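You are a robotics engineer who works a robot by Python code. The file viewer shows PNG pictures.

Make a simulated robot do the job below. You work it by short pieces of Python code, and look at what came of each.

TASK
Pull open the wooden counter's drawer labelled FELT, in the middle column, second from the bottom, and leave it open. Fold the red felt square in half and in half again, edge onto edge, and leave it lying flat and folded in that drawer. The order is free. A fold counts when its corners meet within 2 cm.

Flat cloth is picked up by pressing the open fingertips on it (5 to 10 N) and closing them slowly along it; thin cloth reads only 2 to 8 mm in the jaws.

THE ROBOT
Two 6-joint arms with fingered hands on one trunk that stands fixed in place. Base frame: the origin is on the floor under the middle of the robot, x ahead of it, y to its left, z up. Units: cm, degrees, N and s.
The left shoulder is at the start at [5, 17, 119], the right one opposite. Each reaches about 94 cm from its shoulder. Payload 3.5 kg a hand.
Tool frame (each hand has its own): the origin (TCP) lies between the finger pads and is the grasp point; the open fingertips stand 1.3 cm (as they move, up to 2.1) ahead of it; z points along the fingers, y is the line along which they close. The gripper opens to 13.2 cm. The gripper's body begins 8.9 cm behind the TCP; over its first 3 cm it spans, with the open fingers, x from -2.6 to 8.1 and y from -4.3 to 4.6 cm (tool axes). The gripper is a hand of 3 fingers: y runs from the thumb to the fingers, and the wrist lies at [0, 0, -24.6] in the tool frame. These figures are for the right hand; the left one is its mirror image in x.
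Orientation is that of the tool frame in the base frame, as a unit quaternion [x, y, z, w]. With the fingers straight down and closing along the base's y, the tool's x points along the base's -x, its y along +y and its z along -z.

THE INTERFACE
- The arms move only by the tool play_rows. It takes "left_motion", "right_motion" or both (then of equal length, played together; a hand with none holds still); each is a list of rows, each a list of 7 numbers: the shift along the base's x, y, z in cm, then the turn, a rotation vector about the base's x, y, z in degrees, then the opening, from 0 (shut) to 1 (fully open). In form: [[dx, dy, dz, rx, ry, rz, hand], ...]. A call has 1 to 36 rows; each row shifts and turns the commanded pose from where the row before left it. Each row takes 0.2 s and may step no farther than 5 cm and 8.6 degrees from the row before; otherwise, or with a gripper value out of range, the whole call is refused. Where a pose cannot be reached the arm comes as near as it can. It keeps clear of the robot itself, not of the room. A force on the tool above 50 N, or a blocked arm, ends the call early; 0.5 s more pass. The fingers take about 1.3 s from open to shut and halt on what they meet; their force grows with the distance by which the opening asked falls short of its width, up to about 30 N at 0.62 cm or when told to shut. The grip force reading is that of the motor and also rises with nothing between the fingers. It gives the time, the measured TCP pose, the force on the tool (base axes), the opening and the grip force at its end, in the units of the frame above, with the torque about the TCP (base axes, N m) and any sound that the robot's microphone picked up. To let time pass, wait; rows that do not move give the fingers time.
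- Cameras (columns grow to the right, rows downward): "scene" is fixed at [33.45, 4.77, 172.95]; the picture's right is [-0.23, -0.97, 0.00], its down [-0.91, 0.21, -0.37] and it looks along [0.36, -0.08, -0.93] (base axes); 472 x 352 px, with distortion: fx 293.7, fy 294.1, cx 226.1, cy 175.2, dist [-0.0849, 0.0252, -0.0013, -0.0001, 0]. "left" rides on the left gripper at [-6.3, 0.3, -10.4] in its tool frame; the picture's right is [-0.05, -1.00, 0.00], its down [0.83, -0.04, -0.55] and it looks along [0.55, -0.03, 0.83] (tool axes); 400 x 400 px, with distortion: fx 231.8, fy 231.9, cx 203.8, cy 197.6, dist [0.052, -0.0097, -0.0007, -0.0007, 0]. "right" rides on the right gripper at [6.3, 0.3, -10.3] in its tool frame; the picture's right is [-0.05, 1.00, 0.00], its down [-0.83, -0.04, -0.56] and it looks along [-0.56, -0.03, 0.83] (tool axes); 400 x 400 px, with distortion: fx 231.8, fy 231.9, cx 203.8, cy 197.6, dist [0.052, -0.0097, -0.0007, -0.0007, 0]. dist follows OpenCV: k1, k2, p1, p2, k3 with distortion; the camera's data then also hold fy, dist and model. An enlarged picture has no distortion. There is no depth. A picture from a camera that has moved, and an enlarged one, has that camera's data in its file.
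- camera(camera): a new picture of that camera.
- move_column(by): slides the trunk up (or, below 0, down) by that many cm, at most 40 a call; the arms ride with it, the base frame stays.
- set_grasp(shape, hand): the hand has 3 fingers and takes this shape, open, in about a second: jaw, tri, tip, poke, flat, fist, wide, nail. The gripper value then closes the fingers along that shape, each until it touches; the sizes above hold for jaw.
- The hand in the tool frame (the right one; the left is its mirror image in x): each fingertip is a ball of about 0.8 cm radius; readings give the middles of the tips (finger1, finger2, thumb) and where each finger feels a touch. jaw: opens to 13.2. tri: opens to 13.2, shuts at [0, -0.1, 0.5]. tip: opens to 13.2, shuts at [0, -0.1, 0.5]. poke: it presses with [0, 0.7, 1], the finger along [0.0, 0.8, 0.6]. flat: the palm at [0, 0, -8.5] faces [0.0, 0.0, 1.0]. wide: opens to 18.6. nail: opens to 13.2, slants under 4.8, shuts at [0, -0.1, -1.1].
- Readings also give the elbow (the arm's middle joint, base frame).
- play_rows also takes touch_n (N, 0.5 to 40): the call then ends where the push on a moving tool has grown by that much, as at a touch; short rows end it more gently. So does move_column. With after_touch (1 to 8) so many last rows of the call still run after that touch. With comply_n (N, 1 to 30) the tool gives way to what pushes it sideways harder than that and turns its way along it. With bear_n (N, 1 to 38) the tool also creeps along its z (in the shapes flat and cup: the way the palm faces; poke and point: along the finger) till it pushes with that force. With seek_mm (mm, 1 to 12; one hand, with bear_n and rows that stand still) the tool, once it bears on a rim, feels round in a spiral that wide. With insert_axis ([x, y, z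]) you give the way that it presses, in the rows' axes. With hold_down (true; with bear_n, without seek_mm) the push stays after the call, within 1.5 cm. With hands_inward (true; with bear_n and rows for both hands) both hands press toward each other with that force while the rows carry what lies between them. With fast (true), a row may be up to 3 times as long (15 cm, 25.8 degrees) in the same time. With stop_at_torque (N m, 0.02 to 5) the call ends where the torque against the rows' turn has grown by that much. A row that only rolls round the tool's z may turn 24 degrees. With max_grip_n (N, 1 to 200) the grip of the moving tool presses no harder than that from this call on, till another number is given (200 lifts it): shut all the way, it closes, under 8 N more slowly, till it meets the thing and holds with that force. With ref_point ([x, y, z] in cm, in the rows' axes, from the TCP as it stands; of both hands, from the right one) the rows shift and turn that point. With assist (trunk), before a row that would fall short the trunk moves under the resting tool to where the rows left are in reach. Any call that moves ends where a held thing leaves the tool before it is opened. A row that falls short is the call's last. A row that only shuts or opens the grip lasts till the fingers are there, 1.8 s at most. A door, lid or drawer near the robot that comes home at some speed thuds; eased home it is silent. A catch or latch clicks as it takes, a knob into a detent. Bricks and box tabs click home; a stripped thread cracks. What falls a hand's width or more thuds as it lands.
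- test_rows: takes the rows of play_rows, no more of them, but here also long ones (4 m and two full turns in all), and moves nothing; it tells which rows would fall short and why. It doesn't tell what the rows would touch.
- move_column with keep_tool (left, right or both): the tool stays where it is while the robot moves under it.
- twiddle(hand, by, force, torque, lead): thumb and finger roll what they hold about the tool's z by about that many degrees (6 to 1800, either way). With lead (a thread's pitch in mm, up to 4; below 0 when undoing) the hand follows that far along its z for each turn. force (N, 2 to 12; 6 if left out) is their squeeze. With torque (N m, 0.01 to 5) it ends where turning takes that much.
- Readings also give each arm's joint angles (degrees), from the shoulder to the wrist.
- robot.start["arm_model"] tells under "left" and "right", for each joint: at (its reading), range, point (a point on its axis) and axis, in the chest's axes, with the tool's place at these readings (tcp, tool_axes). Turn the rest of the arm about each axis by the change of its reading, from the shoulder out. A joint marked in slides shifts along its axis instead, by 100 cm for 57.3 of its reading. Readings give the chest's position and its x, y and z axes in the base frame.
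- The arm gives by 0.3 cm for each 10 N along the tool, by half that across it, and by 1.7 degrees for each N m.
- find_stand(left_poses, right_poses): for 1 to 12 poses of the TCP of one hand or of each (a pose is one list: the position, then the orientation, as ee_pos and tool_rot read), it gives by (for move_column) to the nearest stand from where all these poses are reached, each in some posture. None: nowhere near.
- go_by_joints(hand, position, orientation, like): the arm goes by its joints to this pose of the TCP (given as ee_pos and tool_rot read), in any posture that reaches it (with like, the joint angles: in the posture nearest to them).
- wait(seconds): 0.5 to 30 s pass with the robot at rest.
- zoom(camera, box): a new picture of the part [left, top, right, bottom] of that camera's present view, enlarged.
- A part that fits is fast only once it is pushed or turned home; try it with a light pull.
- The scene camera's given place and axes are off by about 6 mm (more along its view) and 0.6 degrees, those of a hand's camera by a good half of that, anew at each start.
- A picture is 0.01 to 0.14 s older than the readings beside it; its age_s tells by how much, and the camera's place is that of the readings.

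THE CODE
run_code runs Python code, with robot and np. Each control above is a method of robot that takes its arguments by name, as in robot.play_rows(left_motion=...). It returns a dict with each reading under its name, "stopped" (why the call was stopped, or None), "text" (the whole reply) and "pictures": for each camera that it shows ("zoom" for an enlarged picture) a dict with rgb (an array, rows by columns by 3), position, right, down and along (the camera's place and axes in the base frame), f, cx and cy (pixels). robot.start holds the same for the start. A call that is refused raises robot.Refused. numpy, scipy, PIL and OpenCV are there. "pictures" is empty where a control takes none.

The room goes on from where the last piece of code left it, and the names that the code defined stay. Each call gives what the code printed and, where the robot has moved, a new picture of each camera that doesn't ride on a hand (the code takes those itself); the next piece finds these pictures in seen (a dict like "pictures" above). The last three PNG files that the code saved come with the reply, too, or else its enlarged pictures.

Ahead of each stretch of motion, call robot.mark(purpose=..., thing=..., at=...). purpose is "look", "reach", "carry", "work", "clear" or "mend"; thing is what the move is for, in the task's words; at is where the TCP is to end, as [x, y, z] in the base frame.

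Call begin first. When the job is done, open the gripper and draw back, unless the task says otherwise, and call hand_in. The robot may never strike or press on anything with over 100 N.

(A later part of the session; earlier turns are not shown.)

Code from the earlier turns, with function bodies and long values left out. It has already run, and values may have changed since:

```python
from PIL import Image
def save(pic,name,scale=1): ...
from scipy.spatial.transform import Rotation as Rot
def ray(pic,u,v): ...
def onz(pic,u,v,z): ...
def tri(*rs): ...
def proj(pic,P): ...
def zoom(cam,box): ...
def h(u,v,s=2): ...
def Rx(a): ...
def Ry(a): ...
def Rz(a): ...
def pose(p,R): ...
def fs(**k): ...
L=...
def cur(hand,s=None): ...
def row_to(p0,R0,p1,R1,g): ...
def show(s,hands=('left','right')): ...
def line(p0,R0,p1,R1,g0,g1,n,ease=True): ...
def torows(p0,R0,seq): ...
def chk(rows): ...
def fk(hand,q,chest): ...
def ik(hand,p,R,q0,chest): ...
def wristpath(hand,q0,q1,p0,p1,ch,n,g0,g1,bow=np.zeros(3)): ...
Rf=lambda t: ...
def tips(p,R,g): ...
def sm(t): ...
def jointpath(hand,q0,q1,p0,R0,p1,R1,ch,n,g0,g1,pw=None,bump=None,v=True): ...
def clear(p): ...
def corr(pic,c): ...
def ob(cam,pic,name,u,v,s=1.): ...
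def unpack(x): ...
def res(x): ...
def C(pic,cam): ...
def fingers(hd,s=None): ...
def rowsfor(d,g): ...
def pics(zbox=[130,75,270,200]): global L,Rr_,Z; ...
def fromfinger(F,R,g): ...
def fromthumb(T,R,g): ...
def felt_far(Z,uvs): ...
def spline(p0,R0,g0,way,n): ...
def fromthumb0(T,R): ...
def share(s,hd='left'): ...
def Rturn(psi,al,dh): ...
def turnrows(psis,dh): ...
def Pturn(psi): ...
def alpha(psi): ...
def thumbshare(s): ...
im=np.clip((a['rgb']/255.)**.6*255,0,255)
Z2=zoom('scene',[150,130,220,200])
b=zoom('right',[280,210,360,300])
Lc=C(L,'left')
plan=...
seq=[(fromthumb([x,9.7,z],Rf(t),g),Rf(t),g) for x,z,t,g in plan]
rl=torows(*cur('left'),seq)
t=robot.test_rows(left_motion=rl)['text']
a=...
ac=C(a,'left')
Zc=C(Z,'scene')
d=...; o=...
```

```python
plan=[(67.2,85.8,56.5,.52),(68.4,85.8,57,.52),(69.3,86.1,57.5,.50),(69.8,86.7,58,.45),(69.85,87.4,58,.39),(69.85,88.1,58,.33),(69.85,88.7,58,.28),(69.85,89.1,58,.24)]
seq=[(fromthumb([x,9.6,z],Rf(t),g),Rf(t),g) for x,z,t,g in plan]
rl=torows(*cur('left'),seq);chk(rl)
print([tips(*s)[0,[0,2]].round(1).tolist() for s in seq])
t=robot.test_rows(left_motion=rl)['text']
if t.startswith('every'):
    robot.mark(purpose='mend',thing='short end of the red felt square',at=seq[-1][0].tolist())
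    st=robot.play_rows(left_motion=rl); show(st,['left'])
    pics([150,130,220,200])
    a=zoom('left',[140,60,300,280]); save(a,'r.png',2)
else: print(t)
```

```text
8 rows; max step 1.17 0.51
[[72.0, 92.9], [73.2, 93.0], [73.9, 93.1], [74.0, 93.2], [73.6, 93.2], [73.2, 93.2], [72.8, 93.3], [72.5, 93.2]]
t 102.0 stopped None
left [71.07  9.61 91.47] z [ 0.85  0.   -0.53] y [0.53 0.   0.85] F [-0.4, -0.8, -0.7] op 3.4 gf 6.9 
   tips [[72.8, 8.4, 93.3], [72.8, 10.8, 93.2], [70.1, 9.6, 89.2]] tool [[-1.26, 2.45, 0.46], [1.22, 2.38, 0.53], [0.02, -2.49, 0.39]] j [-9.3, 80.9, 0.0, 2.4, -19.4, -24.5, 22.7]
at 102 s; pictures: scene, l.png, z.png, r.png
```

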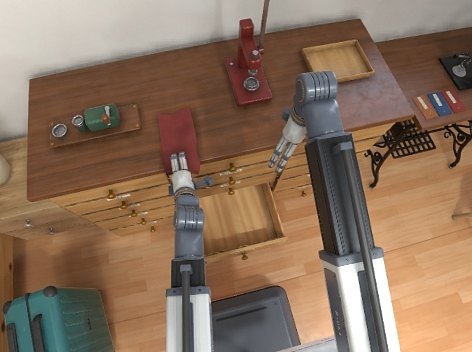

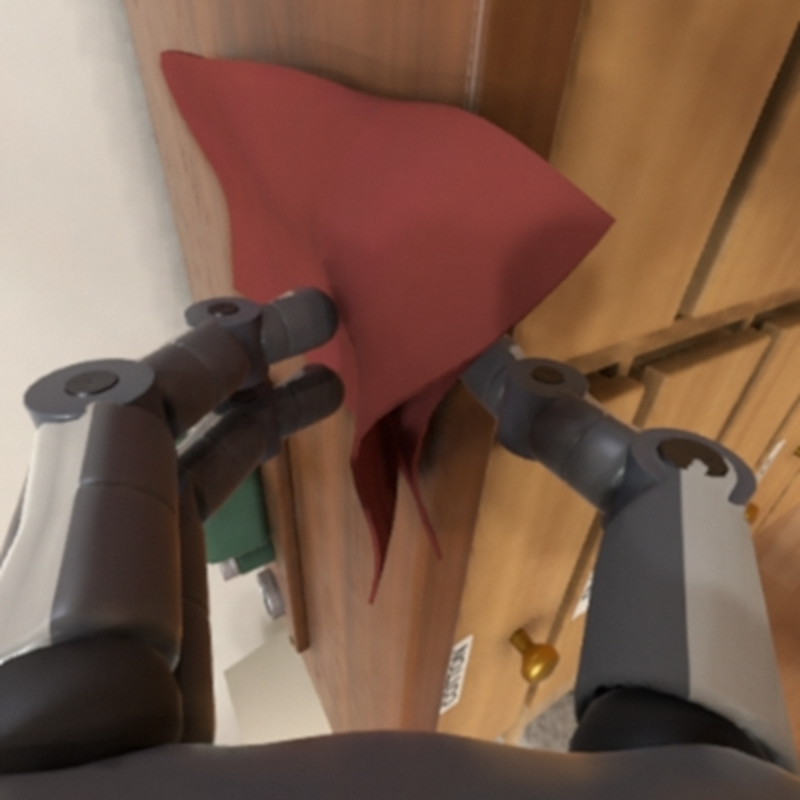

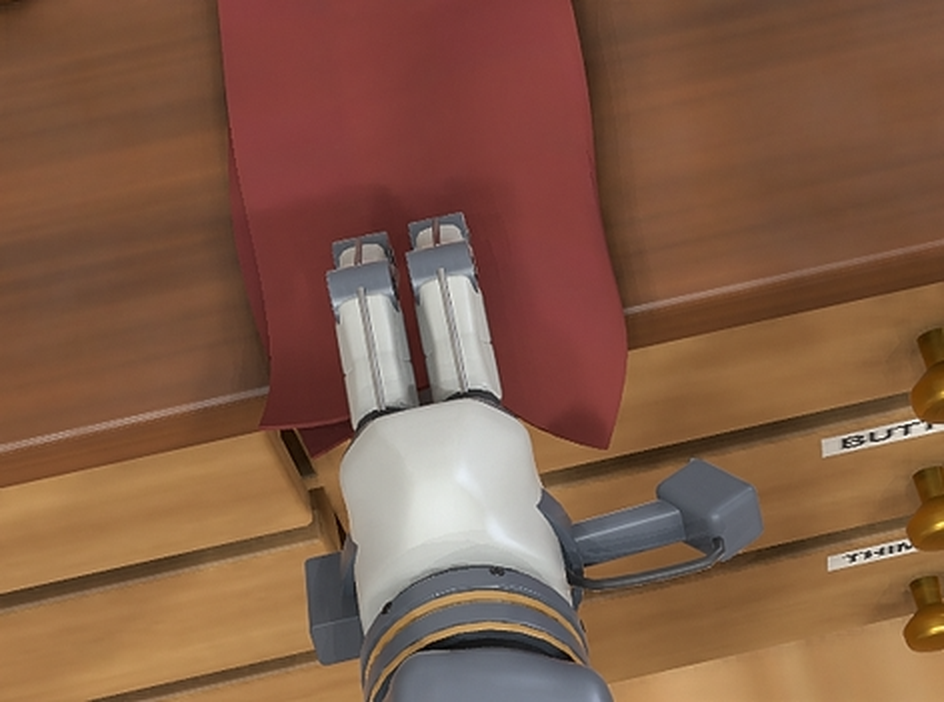

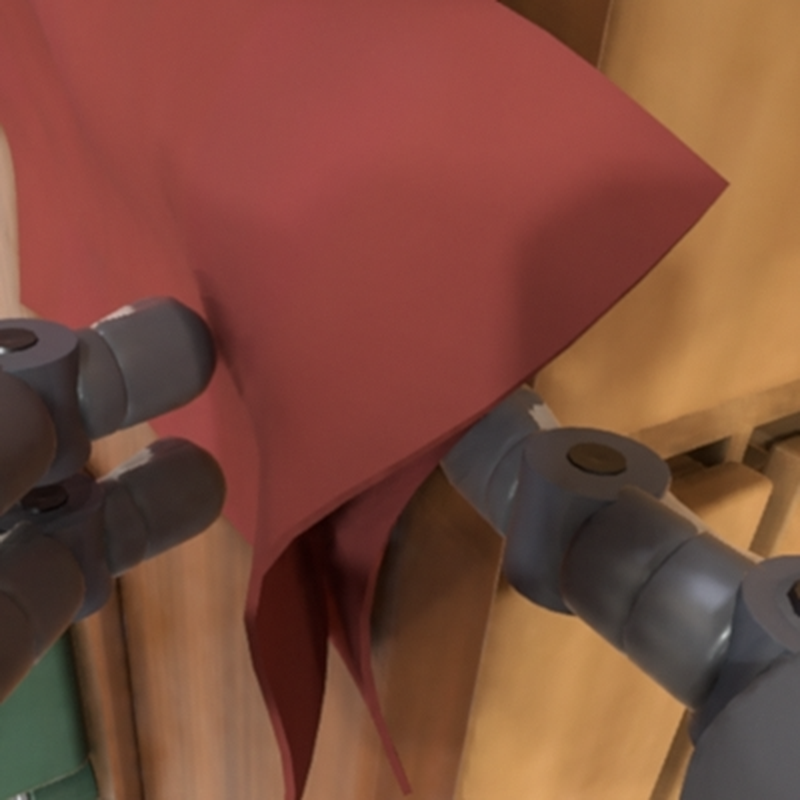

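```python
plan=[(69.7,89.5,57.5,.20),(69.55,89.85,57,.15),(69.45,90.1,56.5,.10),(69.35,90.3,56,.05),(69.25,90.45,55.5,.0),(69.25,90.45,55.5,0),(69.25,90.45,55.5,0),(69.25,90.45,55.5,0)]
seq=[(fromthumb([x,9.6,z],Rf(t),g),Rf(t),g) for x,z,t,g in plan]
rl=torows(*cur('left'),seq);chk(rl)
print([tips(*s)[0,[0,2]].round(1).tolist() for s in seq])
robot.mark(purpose='reach',thing='short end of the red felt square',at=seq[-1][0].tolist())
st=robot.play_rows(left_motion=rl); show(st,['left'])
pics([150,130,220,200])
a=zoom('left',[140,60,300,300]); save(a,'r.png',2)
```

```text
8 rows; max step 0.53 0.53
[[72.1, 93.1], [71.7, 92.9], [71.2, 92.6], [70.8, 92.2], [70.3, 91.8], [70.3, 91.8], [70.3, 91.8], [70.3, 91.8]]
t 104.6 stopped None
left [69.18  9.64 91.32] z [ 0.82  0.   -0.57] y [ 0.57 -0.    0.82] F [0.0, 0.8, 1.0] op 1.04 gf 15.3 
   tips [[70.1, 8.5, 92.0], [70.1, 10.8, 92.0], [68.9, 9.6, 90.5]] tool [[-1.16, 1.1, 0.39], [1.21, 1.07, 0.43], [0.0, -0.85, 0.2]] j [-9.7, 81.9, 0.0, 1.7, -17.5, -28.0, 20.9]
at 105 s; pictures: scene, l.png, z.png, r.png
```

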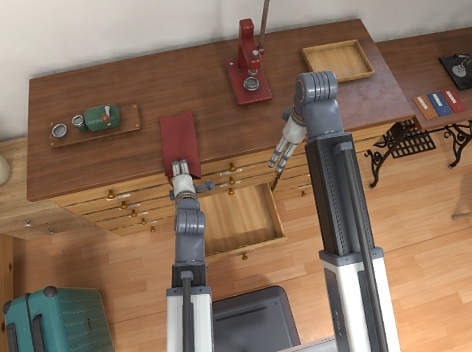

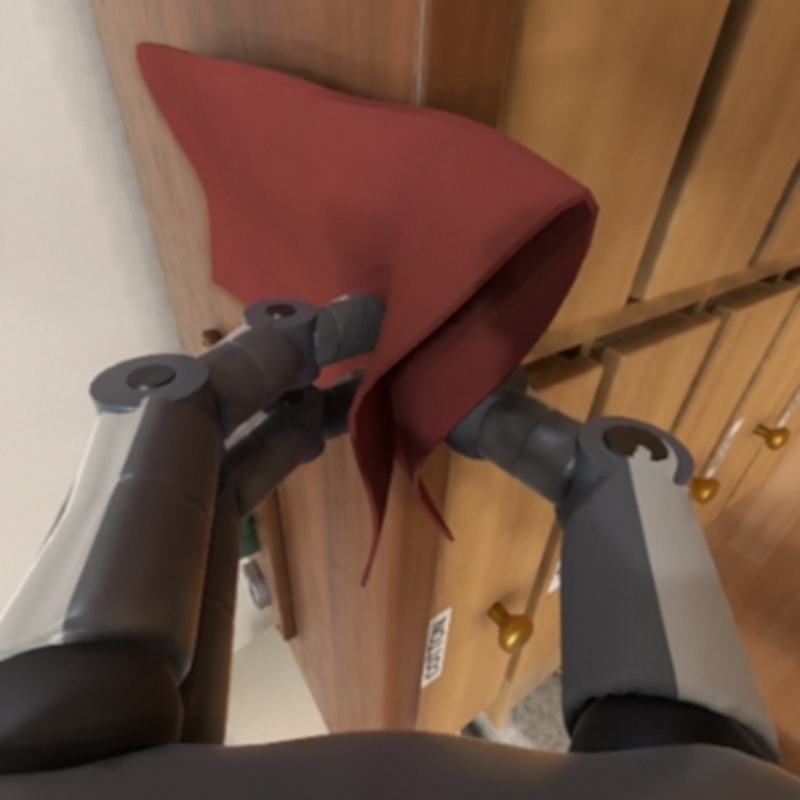

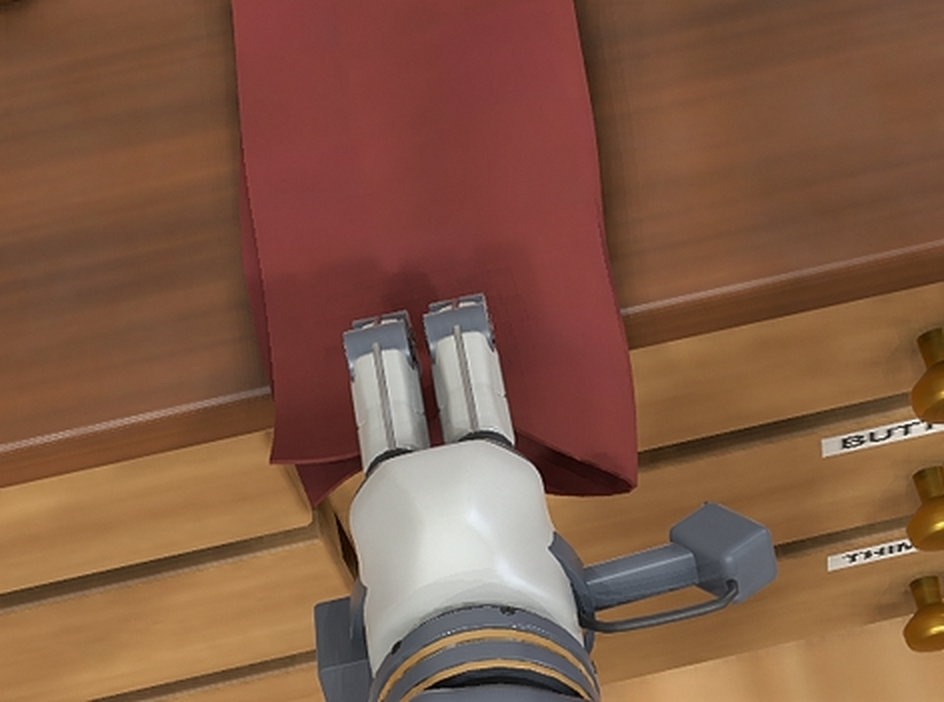

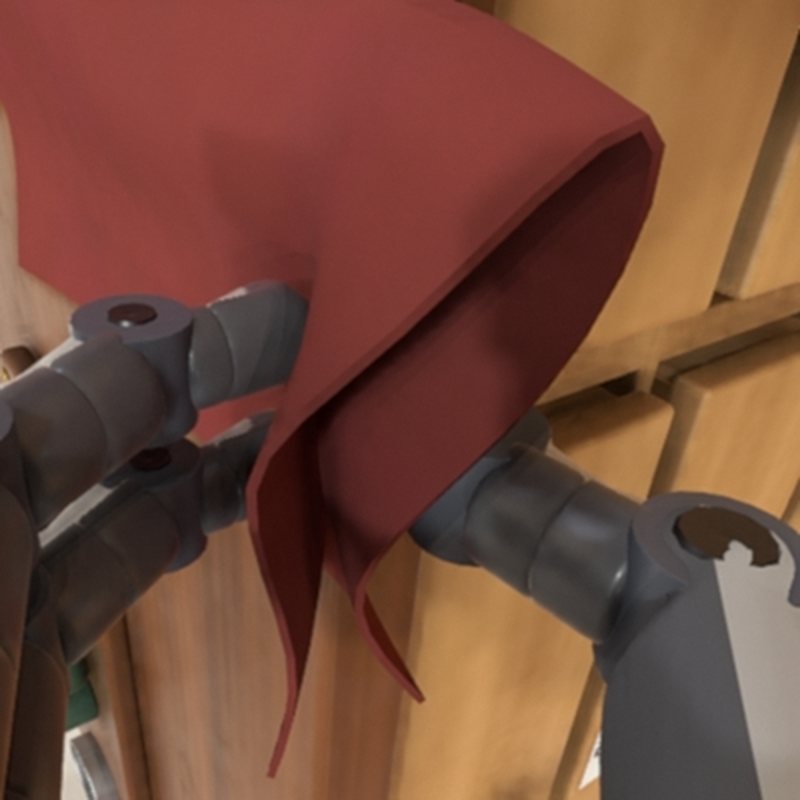

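```python
ac=C(a,'left');Zc=C(Z,'scene');Lc=C(L,'left')
p,R=cur('left')
for nm,u1,u2 in (('top free',(272,777),(270,461)),('low free',(421,701),(312,506)),('fold',(660,140),(636,487))):
    q,e=tri(ray(ac,*h(*u1)),ray(Zc,*h(*u2))); print(nm,q.round(1),e,'tool',R.inv().apply(q-p).round(1))
Z3=zoom('scene',[140,95,220,165]); save(Z3,'z.png',2)
Rc=C(Rr_,'right'); save(Rr_,'r.png',2)
```

```text
top free [67.2 14.7 93.7] [0.01, 0.01] tool [ 5.1  0.9 -3. ]
low free [66.7 14.1 91.1] [0.05, 0.05] tool [ 4.4 -1.6 -1.9]
fold [64.8  4.5 91.5] [0.09, 0.09] tool [-5.1 -2.4 -3.7]
at 105 s; pictures: z.png, r.png
```

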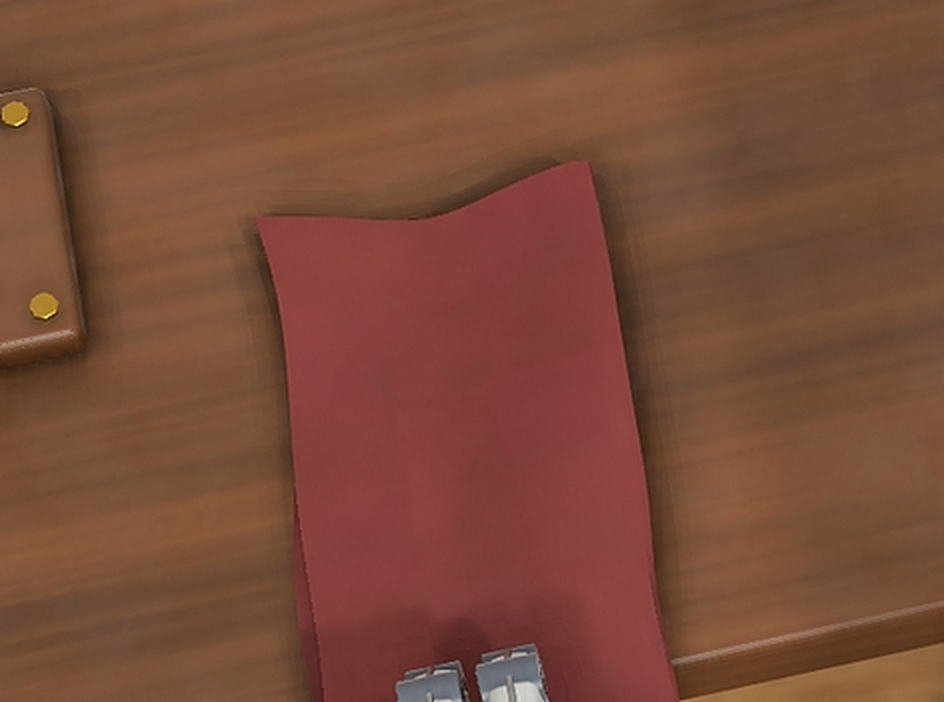

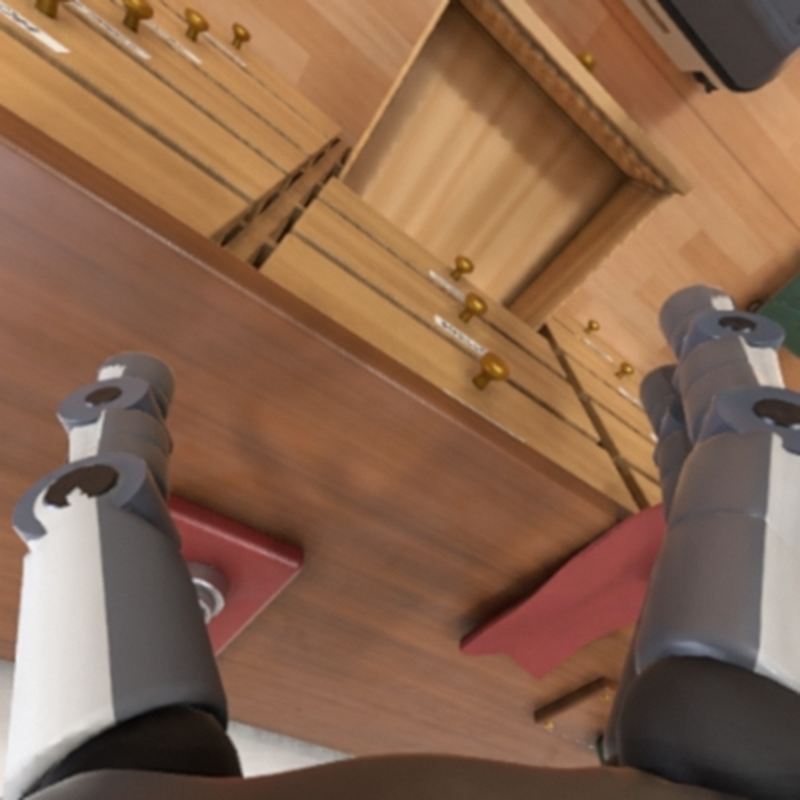

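```python
p,R=cur('left')
seq=spline(p,R,0,[([67.9,9.6,93.4],Rf(48),0),([66.8,9.5,96.3],Rf(36),0),([67,9.4,99],Rf(22),0),([68.4,9.3,100.4],Rf(9),0)],16)
rl=torows(p,R,seq);chk(rl)
t=robot.test_rows(left_motion=rl)['text']
if t.startswith('every'):
    robot.mark(purpose='work',thing='red felt square: second fold',at=[78.5,9.2,92.5])
    st=robot.play_rows(left_motion=rl); show(st,['left'])
    pics([130,90,240,180])
else: print(t)
```

```text
16 rows; max step 0.9 3.57
t 108.2 stopped None
left [ 68.44   9.22 100.42] z [ 0.16 -0.01 -0.99] y [0.99 0.   0.16] F [0.8, 0.2, -0.6] op 0.8 gf 14.7 
   tips [[69.5, 8.0, 100.2], [69.4, 10.4, 100.2], [67.8, 9.2, 100.1]] tool [[-1.23, 1.03, 0.36], [1.21, 0.91, 0.41], [0.03, -0.72, 0.19]] j [-7.3, 102.3, 0.0, 11.1, -0.9, -93.2, 7.3]
at 108 s; pictures: scene, l.png, r.png, z.png
```

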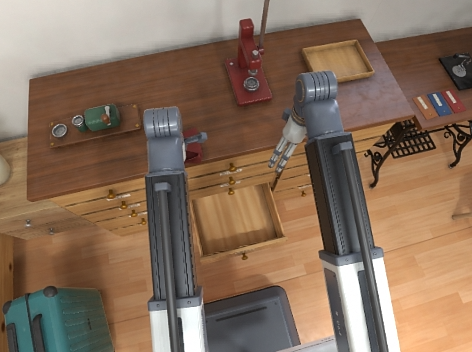

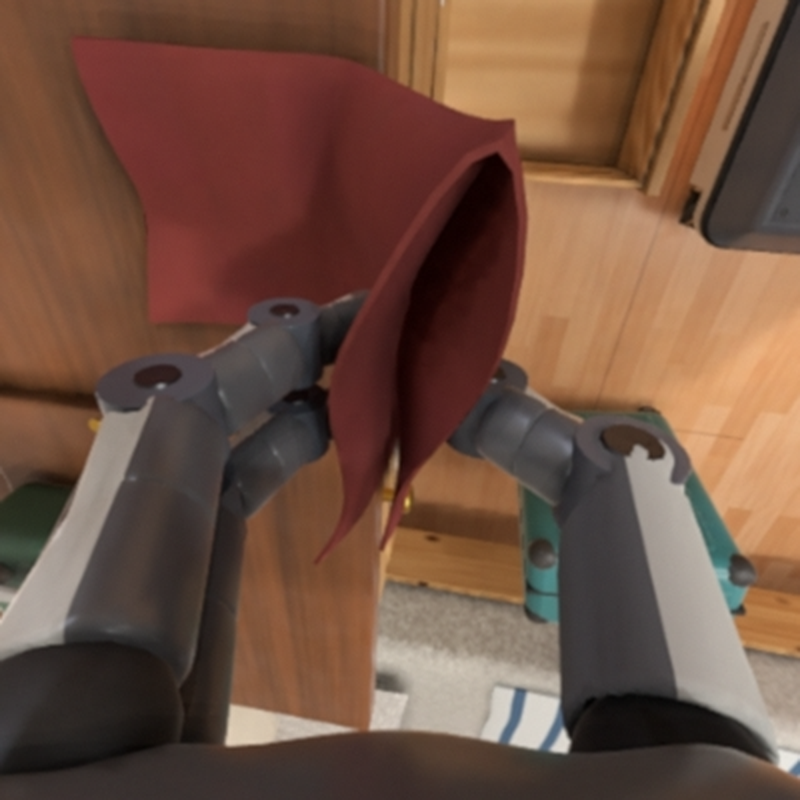

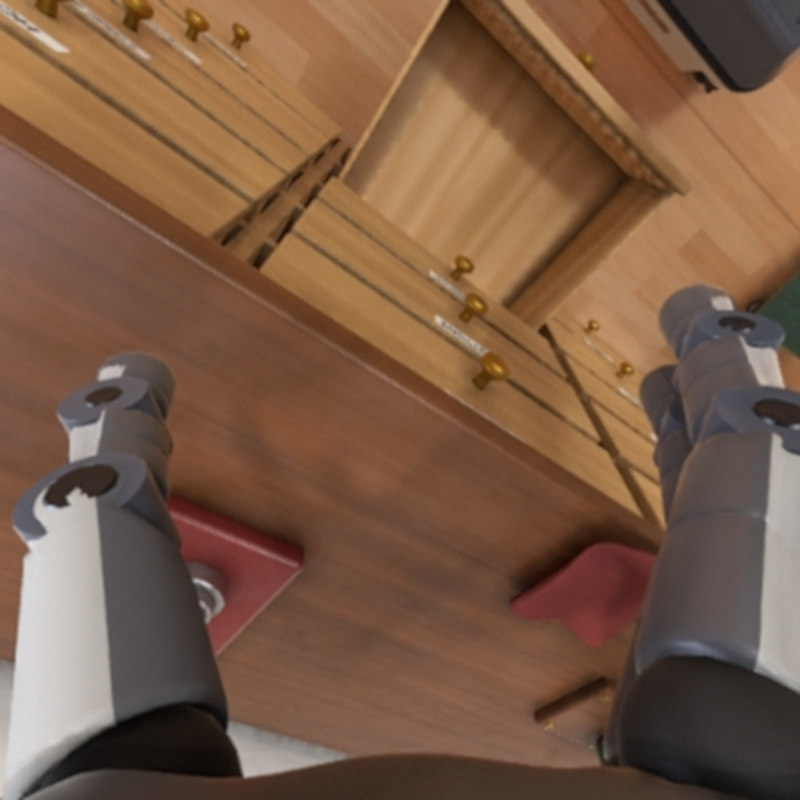

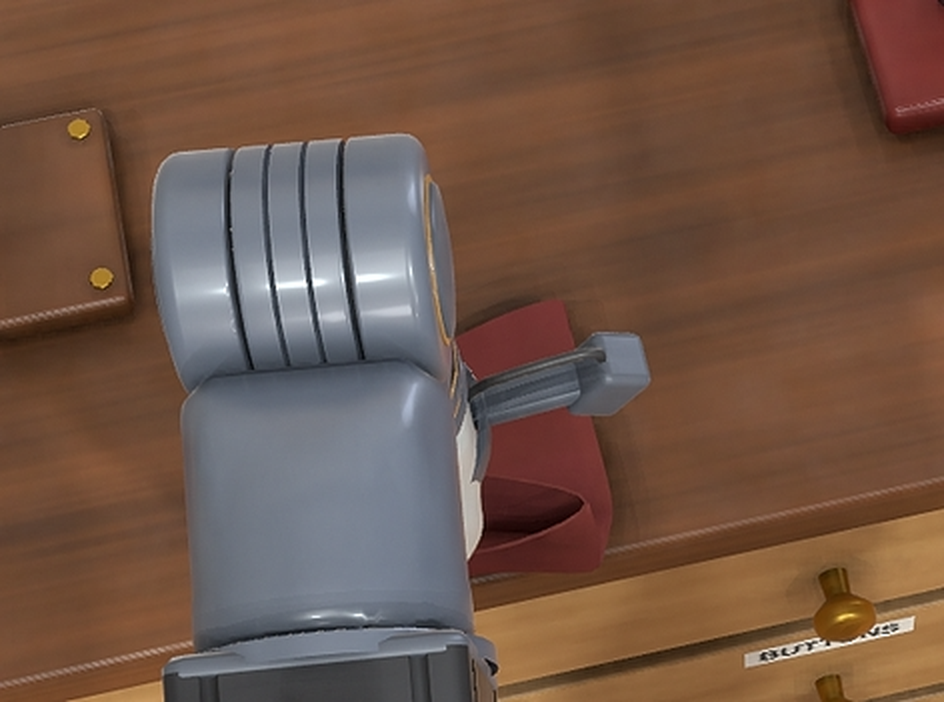

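```python
Lc,Rc,Zc=C(L,'left'),C(Rr_,'right'),C(Z,'scene')
print('far fold',tri(ray(Lc,*h(72,39)),ray(Zc,*h(562,300)),ray(Rc,*h(510,607))))
print('far free',tri(ray(Lc,*h(149,321)),ray(Rc,*h(595,647))))
print('far mid',onz(Lc,*h(146,220),90.5))
print('bend',tri(ray(Lc,*h(345,58)),ray(Rc,*h(600,543))))
print('held fold corner',tri(ray(Lc,*h(497,150)),ray(Zc,*h(586,498))))
print('held side',tri(ray(Lc,*h(514,121)),ray(Zc,*h(600,568))))
p,R=cur('left')
for uv in [(316,563),(381,549)]:
    o,d=ray(Lc,*h(*uv)); print([(o+d*(y-o[1])/d[1]).round(1).tolist() for y in (13.8,14.3,14.8)])
```

```text
far fold (array([82.07197342,  2.47839627, 91.82491529]), [0.02, 0.04, 0.02])
far free (array([82.80529016, 13.64906453, 91.09928566]), [0.06, 0.06])
far mid [82.0662132   8.80366061 90.5       ]
bend (array([72.41597294,  2.28647736, 91.62794161]), [0.18, 0.18])
held fold corner (array([ 66.85762485,   3.55827986, 104.22707734]), [0.03, 0.03])
held side (array([66.51068002,  3.50802083, 99.0598337 ]), [0.06, 0.06])
[[70.1, 13.8, 103.3], [70.2, 14.3, 103.0], [70.4, 14.8, 102.6]]
[[68.5, 13.8, 102.5], [68.5, 14.3, 102.1], [68.6, 14.8, 101.7]]
at 108 s; pictures: none, as the robot has not moved
```

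```python
p,R=cur('left')
seq=spline(p,R,0,[([71.6,8.9,99.9],Rf(6),0),([74.4,8.6,98.0],Rf(6),0),([76.5,8.45,95.3],Rf(8),0)],11)
rl=torows(p,R,seq);chk(rl)
t=robot.test_rows(left_motion=rl)['text']
if t.startswith('every'):
    st=robot.play_rows(left_motion=rl); show(st,['left'])
    pics([130,90,240,180])
    a=zoom('right',[220,230,340,350]); save(a,'r.png',2)
else: print(t)
```

```text
11 rows; max step 1.14 1.03
t 110.9 stopped None
left [76.54  8.48 95.25] z [ 0.14  0.   -0.99] y [0.99 0.   0.14] F [1.2, 0.2, 0.2] op 0.79 gf 14.9 
   tips [[77.6, 7.3, 95.0], [77.5, 9.7, 95.0], [75.7, 8.5, 95.0]] tool [[-1.23, 1.03, 0.36], [1.21, 0.91, 0.41], [-0.01, -0.87, 0.15]] j [-7.3, 96.6, 0.0, 15.5, -1.3, -88.7, 7.3]
at 111 s; pictures: scene, l.png, z.png, r.png
```

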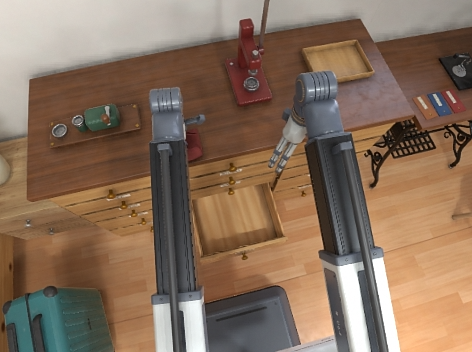

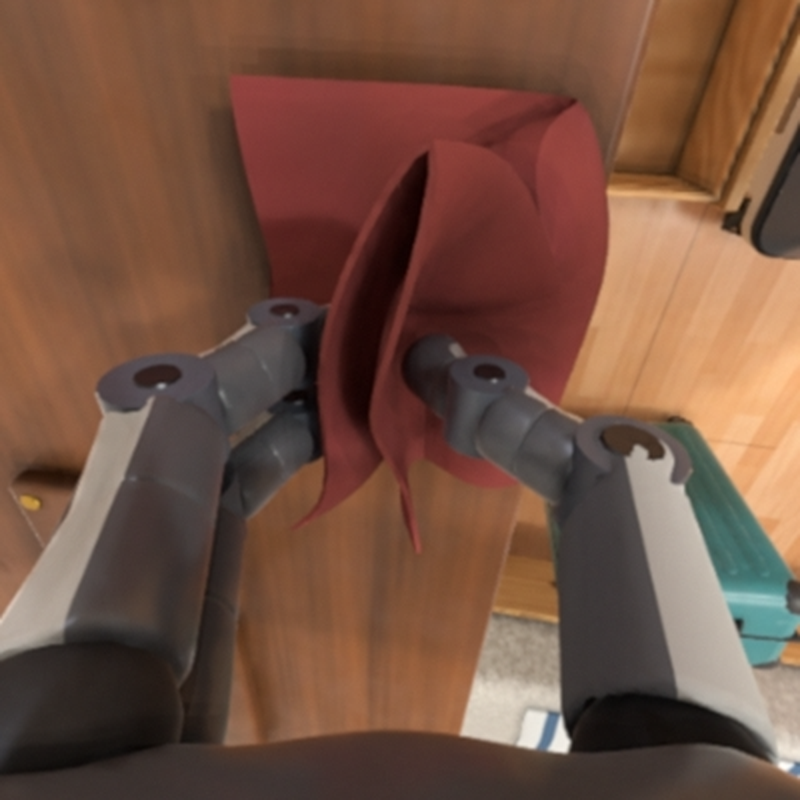

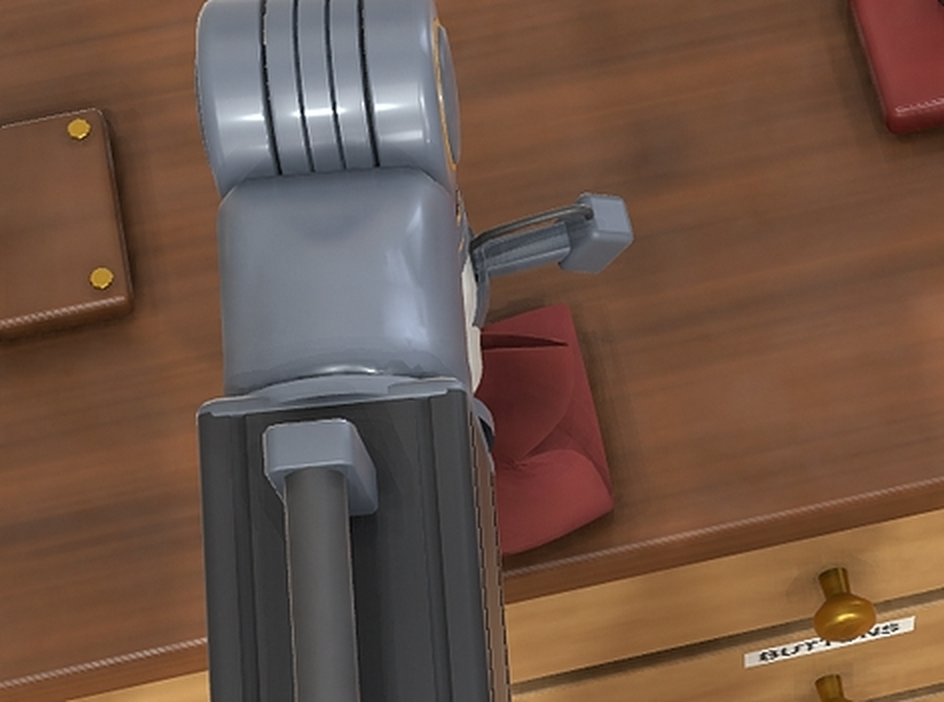

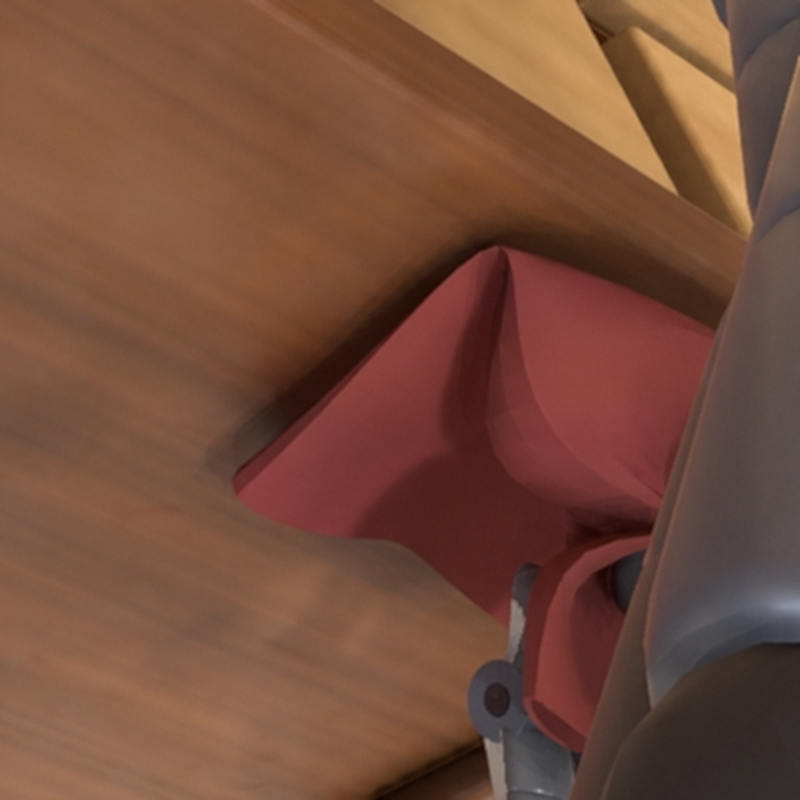

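```python
Lc,Rc,Zc,ac=C(L,'left'),C(Rr_,'right'),C(Z,'scene'),C(a,'right')
print('far fold',tri(ray(Lc,*h(231,75)),ray(Zc,*h(569,305)),ray(ac,*h(235,490))))
print('kink',tri(ray(Lc,*h(577,99)),ray(Zc,*h(612,512)),ray(ac,*h(500,247))))
print('held corner',tri(ray(Lc,*h(431,146)),ray(Zc,*h(567,345)),ray(ac,*h(527,700))))
print('dent',tri(ray(Lc,*h(552,250)),ray(Zc,*h(507,466)),ray(ac,*h(655,497))))
print('near bulge',tri(ray(Lc,*h(607,230)),ray(Zc,*h(510,553))))
print('far mid',onz(Lc,*h(271,280),90.5))
b=zoom('left',[100,20,330,290]); im=np.clip((b['rgb']/255.)**.7*255,0,255); Image.fromarray(im.astype('uint8')).resize((900,900),Image.LANCZOS).save('a.png')
```

```text
far fold (array([81.76616471,  2.32369564, 91.89588716]), [0.1, 0.09, 0.1])
kink (array([72.8887545 ,  2.40268503, 90.39652067]), [0.08, 0.16, 0.23])
held corner (array([76.01875492,  2.83598333, 98.72596515]), [0.14, 0.08, 0.21])
dent (array([73.47159825,  5.63869202, 94.8189115 ]), [0.51, 0.49, 0.18])
near bulge (array([71.38645197,  6.16774935, 91.00503411]), [0.68, 0.68])
far mid [81.96801027  8.29371181 90.5       ]
at 111 s; pictures: a.png
```

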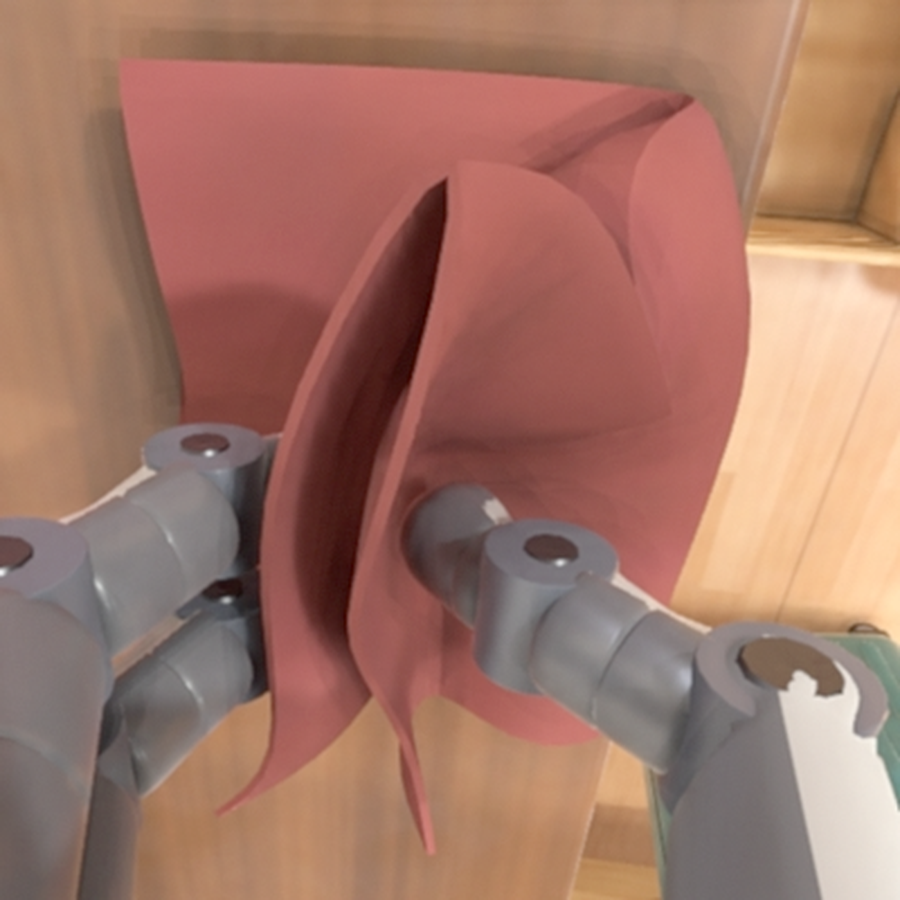

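```python
def frame(z,y):
    z=np.array(z,float);z/=np.linalg.norm(z);y=np.array(y,float);y-=z*(y@z);y/=np.linalg.norm(y)
    return Rot.from_matrix(np.c_[np.cross(y,z),y,z])
g_=np.radians(28)
Rpin=Rz(-26)*frame([0,np.cos(g_),-np.sin(g_)],[1,0,.22])
Tpin=np.array([71.9,3.9,91.3]); Ppin=fromthumb(Tpin,Rpin,.9)
print(Rpin.as_matrix().round(2),Ppin.round(1),tips(Ppin,Rpin,.9).round(1),'cam',(Ppin+Rpin.apply([7,0,-10.3])).round(1),'wrist',(Ppin+Rpin.apply([0,0,-24.6])).round(1))
ch=np.array(st['chest position'],float)
qr0=np.array(st['right_joint angles'],float)
Ppre=Ppin+np.array([-1,-5,3.5])
qr1=ik('right',Ppre,Rpin,[0,85,0,10,60,-70,0],ch); print(qr0,qr1.round(),ik('right',Ppin,Rpin,qr1,ch).round())
pl,Rl=cur('left');pr,Rr=cur('right')
N=24
seqR=jointpath('right',qr0,qr1,pr,Rr,Ppre,Rpin,ch,N,1,.9,pw=[1,1.5,1,1,1,1,-1.1])
seqL=spline(pl,Rl,0,[([74.3,8.5,98.4],Rf(6),0),([70.5,8.5,100.3],Rf(12),0),([66.6,8.5,98.9],Rf(30),0),([64.2,8.5,96.4],Rf(42),0)],N)
rl=torows(pl,Rl,seqL);rr=torows(pr,Rr,seqR);chk(rl);chk(rr)
print(robot.test_rows(left_motion=rl,right_motion=rr)['text'])
print(robot.test_rows(left_motion=rl+[[0]*7],right_motion=rr+[row_to(Ppre,Rpin,Ppin,Rpin,.9)])['text'])
```

```text
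[[ 0.03  0.92  0.39]
 [ 0.5  -0.35  0.79]
 [ 0.87  0.17 -0.47]] [78.   1.2 92.6] [[84.5 -0.2 94.6]
 [84.5 -1.4 92.5]
 [71.9  3.9 91.3]] cam [ 74.3  -3.5 103.5] wrist [ 68.5 -18.3 104.2]
[ 3.700e+00  1.051e+02  0.000e+00  1.090e+01 -1.000e-01 -1.048e+02
 -1.336e+02] [  6.  86.   0.  12.  62. -70.  -5.] [  1.  83.   0.  13.  62. -65.  -5.]
[   4.  105.    0.   11.    2. -104. -130.] [ 64.4 -20.2 102.9] [[59.0, 102.5], [61.0, 102.5], [68.9, 102.5]]
[   4.  105.    0.   11.    3. -103. -125.] [ 64.9 -19.5 102.8] [[60.0, 102.4], [62.0, 102.6], [69.0, 102.2]]
[   4.  105.    0.   11.    6. -102. -121.] [ 65.5 -18.8 102.6] [[61.0, 102.5], [63.1, 102.7], [69.0, 101.8]]
[   4.  104.    0.   11.    8. -100. -115.] [ 66.1 -17.9 102.4] [[62.1, 102.5], [64.3, 102.8], [69.1, 101.4]]
[   4.  104.    0.   11.   10.  -99. -110.] [ 66.7 -17.  102.2] [[63.4, 102.6], [65.6, 102.9], [69.1, 100.8]]
[   4.  103.    0.   11.   13.  -97. -104.] [ 67.4 -16.  101.9] [[64.7, 102.7], [67.0, 103.0], [69.0, 100.2]]
[  4. 103.   0.  11.  16. -96. -98.] [ 68.  -15.  101.7] [[66.0, 102.8], [68.4, 103.2], [69.0, 99.5]]
[  4. 102.   0.  11.  19. -94. -91.] [ 68.7 -14.  101.4] [[67.5, 103.0], [69.8, 103.3], [68.9, 98.7]]
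[  4. 101.   0.  11.  22. -93. -85.] [ 69.3 -12.9 101.1] [[68.9, 103.2], [71.3, 103.4], [68.8, 98.0]]
[  5. 100.   0.  11.  25. -91. -78.] [ 70.  -11.9 100.8] [[70.4, 103.3], [72.7, 103.5], [68.6, 97.2]]
[  5.  99.   0.  11.  28. -89. -72.] [ 70.6 -10.9 100.4] [[71.8, 103.5], [74.1, 103.5], [68.5, 96.6]]
[  5.  98.   0.  11.  31. -88. -65.] [ 71.3  -9.9 100.1] [[73.3, 103.6], [75.4, 103.5], [68.4, 95.9]]
[  5.  97.   0.  11.  34. -86. -58.] [71.9 -9.  99.8] [[74.6, 103.6], [76.6, 103.3], [68.3, 95.4]]
[  5.  96.   0.  12.  37. -84. -52.] [72.5 -8.1 99.5] [[75.9, 103.5], [77.8, 103.0], [68.3, 95.0]]
[  5.  95.   0.  12.  40. -82. -46.] [73.1 -7.3 99.2] [[77.2, 103.3], [78.8, 102.5], [68.3, 94.7]]
[  5.  94.   0.  12.  43. -81. -40.] [73.6 -6.6 98.8] [[78.3, 103.0], [79.8, 102.0], [68.4, 94.5]]
[  5.  93.   0.  12.  46. -79. -34.] [74.2 -6.  98.5] [[79.4, 102.6], [80.6, 101.4], [68.6, 94.4]]
[  5.  92.   0.  12.  49. -78. -28.] [74.7 -5.4 98.1] [[80.3, 102.0], [81.3, 100.6], [68.8, 94.4]]
[  5.  91.   0.  12.  51. -76. -23.] [75.2 -5.  97.8] [[81.1, 101.4], [81.9, 99.9], [69.1, 94.4]]
[  6.  90.   0.  12.  54. -75. -18.] [75.6 -4.6 97.5] [[81.8, 100.8], [82.3, 99.0], [69.4, 94.5]]
[  6.  89.   0.  12.  56. -74. -14.] [76.  -4.3 97.1] [[82.4, 100.1], [82.7, 98.2], [69.8, 94.6]]
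[  6.  88.   0.  12.  58. -72. -10.] [76.4 -4.1 96.8] [[82.8, 99.4], [83.0, 97.4], [70.2, 94.7]]
[  6.  87.   0.  12.  60. -71.  -7.] [76.8 -3.9 96.4] [[83.2, 98.7], [83.3, 96.7], [70.5, 94.8]]
[  6.  86.   0.  12.  62. -70.  -5.] [77.  -3.8 96.1] [[83.5, 98.1], [83.5, 96.0], [70.9, 94.8]]
24 rows; max step 0.88 3.19
24 rows; max step 1.27 8.04
every row is in reach
left fingertips at the last pose, as now bent (base frame): [[65.2, 7.3, 96.8], [65.1, 9.7, 96.7], [63.7, 8.5, 95.7]]
right fingertips at the last pose, as now bent (base frame): [[84.2, -5.3, 98.1], [84.1, -6.6, 96.1], [70.3, -0.9, 94.7]]
every row is in reach
left fingertips at the last pose, as now bent (base frame): [[65.2, 7.3, 96.8], [65.1, 9.7, 96.7], [63.7, 8.5, 95.7]]
right fingertips at the last pose, as now bent (base frame): [[85.2, -0.3, 94.6], [85.1, -1.6, 92.6], [71.3, 4.1, 91.2]]
at 111 s; pictures: scene
```

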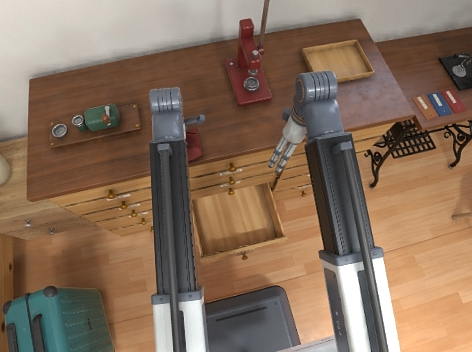

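```python
robot.mark(purpose='mend',thing='red felt square: second fold off the middle',at=[64.2,8.5,96.4])
st=robot.play_rows(left_motion=rl,right_motion=rr); show(st)
pics([130,90,240,180])
```

```text
t 116.2 stopped None
left [64.23  8.28 96.39] z [ 0.67 -0.   -0.74] y [0.74 0.   0.67] F [0.1, -0.3, 0.2] op 0.74 gf 15.2 
   tips [[65.2, 7.1, 96.8], [65.2, 9.5, 96.7], [63.7, 8.3, 95.7]] tool [[-1.23, 1.03, 0.36], [1.21, 0.91, 0.41], [0.03, -0.84, 0.19]] j [-11.5, 93.9, 0.0, 1.0, -9.6, -53.0, 14.5]
right [77.07 -3.79 96.24] z [ 0.39  0.79 -0.47] y [ 0.92 -0.35  0.17] F [0.0, 0.2, -1.0] op 12.0 gf 0.1 
   tips [[83.5, -5.1, 98.2], [83.5, -6.2, 96.1], [70.9, -1.0, 94.9]] tool [[1.25, 6.74, 0.5], [-1.1, 6.77, 0.58], [-0.01, -6.92, 0.46]] j [5.8, 86.4, 0.0, 12.0, 61.6, -70.6, -4.6]
at 116 s; pictures: scene, l.png, r.png, z.png
```

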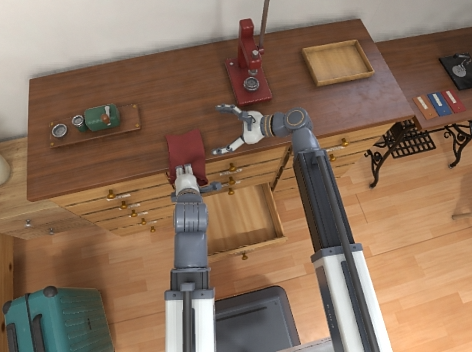

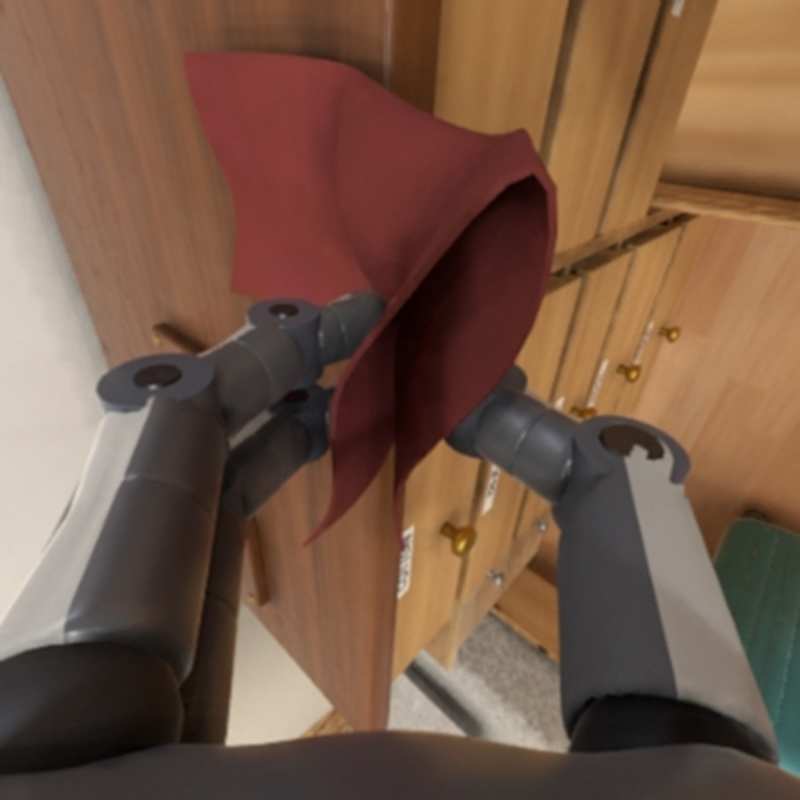

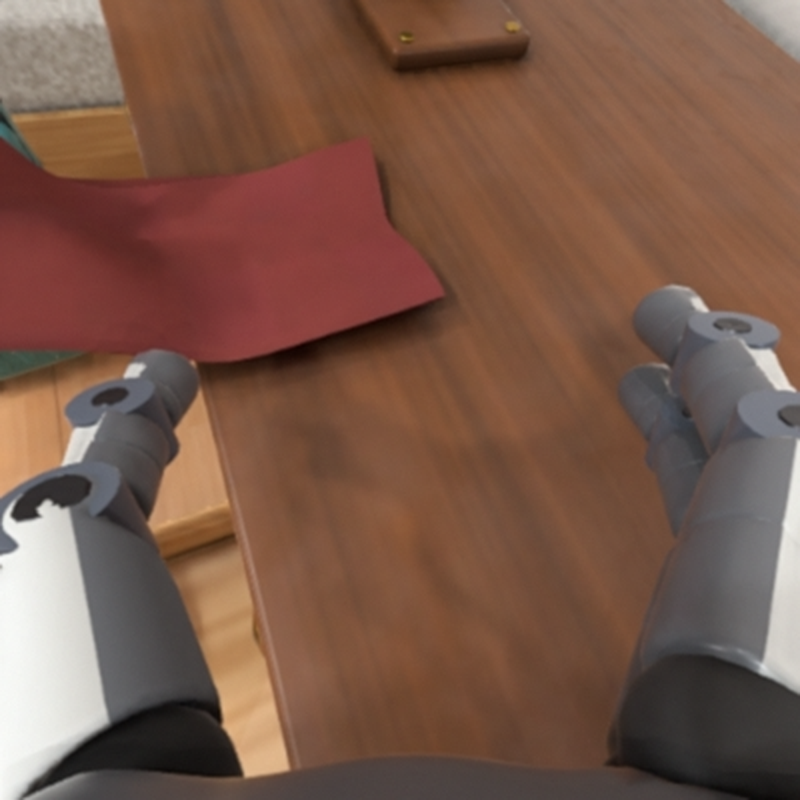

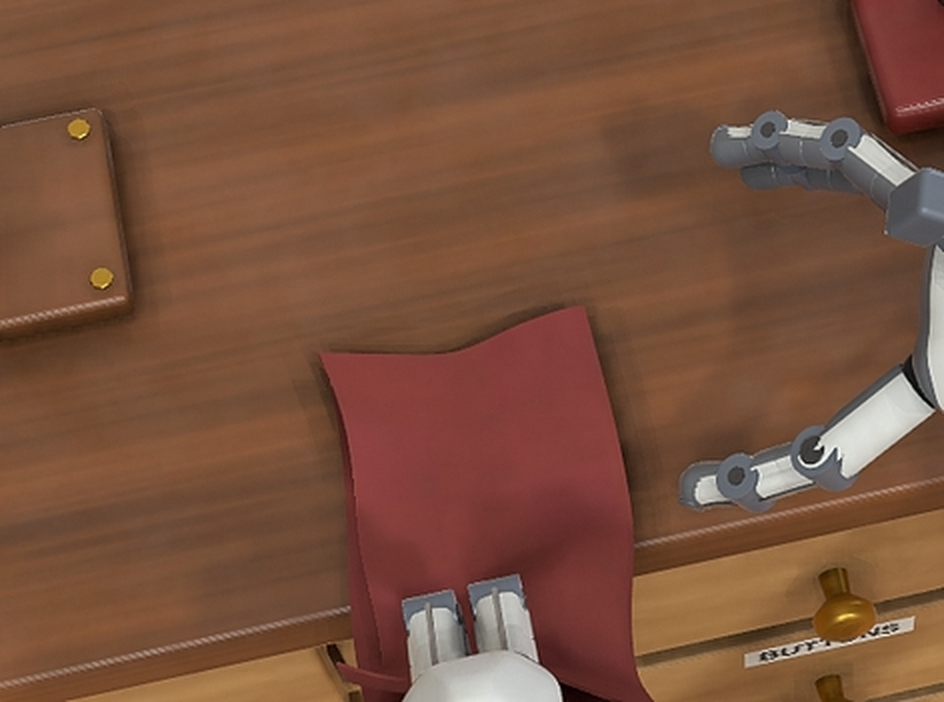

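```python
Lc,Rc,Zc=C(L,'left'),C(Rr_,'right'),C(Z,'scene')
print('far fold',tri(ray(Lc,*h(185,55)),ray(Zc,*h(583,307)),ray(Rc,*h(443,295))))
print('far free',tri(ray(Lc,*h(231,290)),ray(Zc,*h(320,353)),ray(Rc,*h(368,139))))
print('side',[onz(Rc,*h(*uv),91.3).round(1) for uv in [(330,335),(225,362)]],[onz(Zc,*h(*uv),91.3).round(1) for uv in [(620,440),(634,530)]])
print('bend',tri(ray(Lc,*h(350,65)),ray(Rc,*h(230,361))))
```

```text
far fold (array([81.3416584 ,  1.74815367, 92.04456067]), [0.02, 0.03, 0.02])
far free (array([82.06339345, 12.67802106, 91.4601901 ]), [0.05, 0.06, 0.05])
side [array([76.4,  1.7, 91.3]), array([72.2,  1.7, 91.3])] [array([75.4,  1.5, 91.3]), array([71.3,  1.8, 91.3])]
bend (array([72.33203163,  1.81113762, 90.85684597]), [0.17, 0.17])
at 116 s; pictures: none, as the robot has not moved
```

```python
pr,Rr=cur('right'); T0=fingers('right')[2]
d=np.array([71.5,3.3,92.0])-T0
way=[(pr+d*[.6,.65,.25],Rr,.9),(pr+d,Rr,.9)]
rr=torows(pr,Rr,spline(pr,Rr,.9,way,6));chk(rr)
robot.mark(purpose='mend',thing='red felt square: pin its middle',at=(pr+d-[0,0,.8]).tolist())
st=robot.play_rows(right_motion=rr)
st=robot.play_rows(right_motion=[[0,0,-.25,0,0,0,.9]]*4,touch_n=3.5); show(st)
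pics([130,90,240,180])
```

```text
6 rows; max step 1.02 0.0
t 119.2 stopped None
left [64.22  8.29 96.38] z [ 0.67 -0.   -0.74] y [0.74 0.   0.67] F [1.2, 0.0, -0.5] op 0.74 gf 14.8 
   tips [[65.2, 7.1, 96.8], [65.2, 9.5, 96.7], [63.7, 8.3, 95.7]] tool [[-1.23, 1.03, 0.36], [1.21, 0.91, 0.41], [0.03, -0.84, 0.19]] j [-11.5, 93.9, 0.0, 1.0, -9.6, -53.0, 14.5]
right [77.59  0.47 92.5 ] z [ 0.38  0.8  -0.47] y [ 0.92 -0.35  0.16] F [-0.3, -0.2, 3.1] op 12.0 gf 0.2 
   tips [[84.0, -0.9, 94.5], [84.0, -2.0, 92.4], [71.5, 3.2, 91.2]] tool [[1.25, 6.74, 0.5], [-1.1, 6.77, 0.58], [0.0, -6.82, 0.42]] j [1.9, 82.9, 0.0, 12.4, 62.4, -65.6, -5.7]
at 119 s; pictures: scene, l.png, r.png, z.png
```

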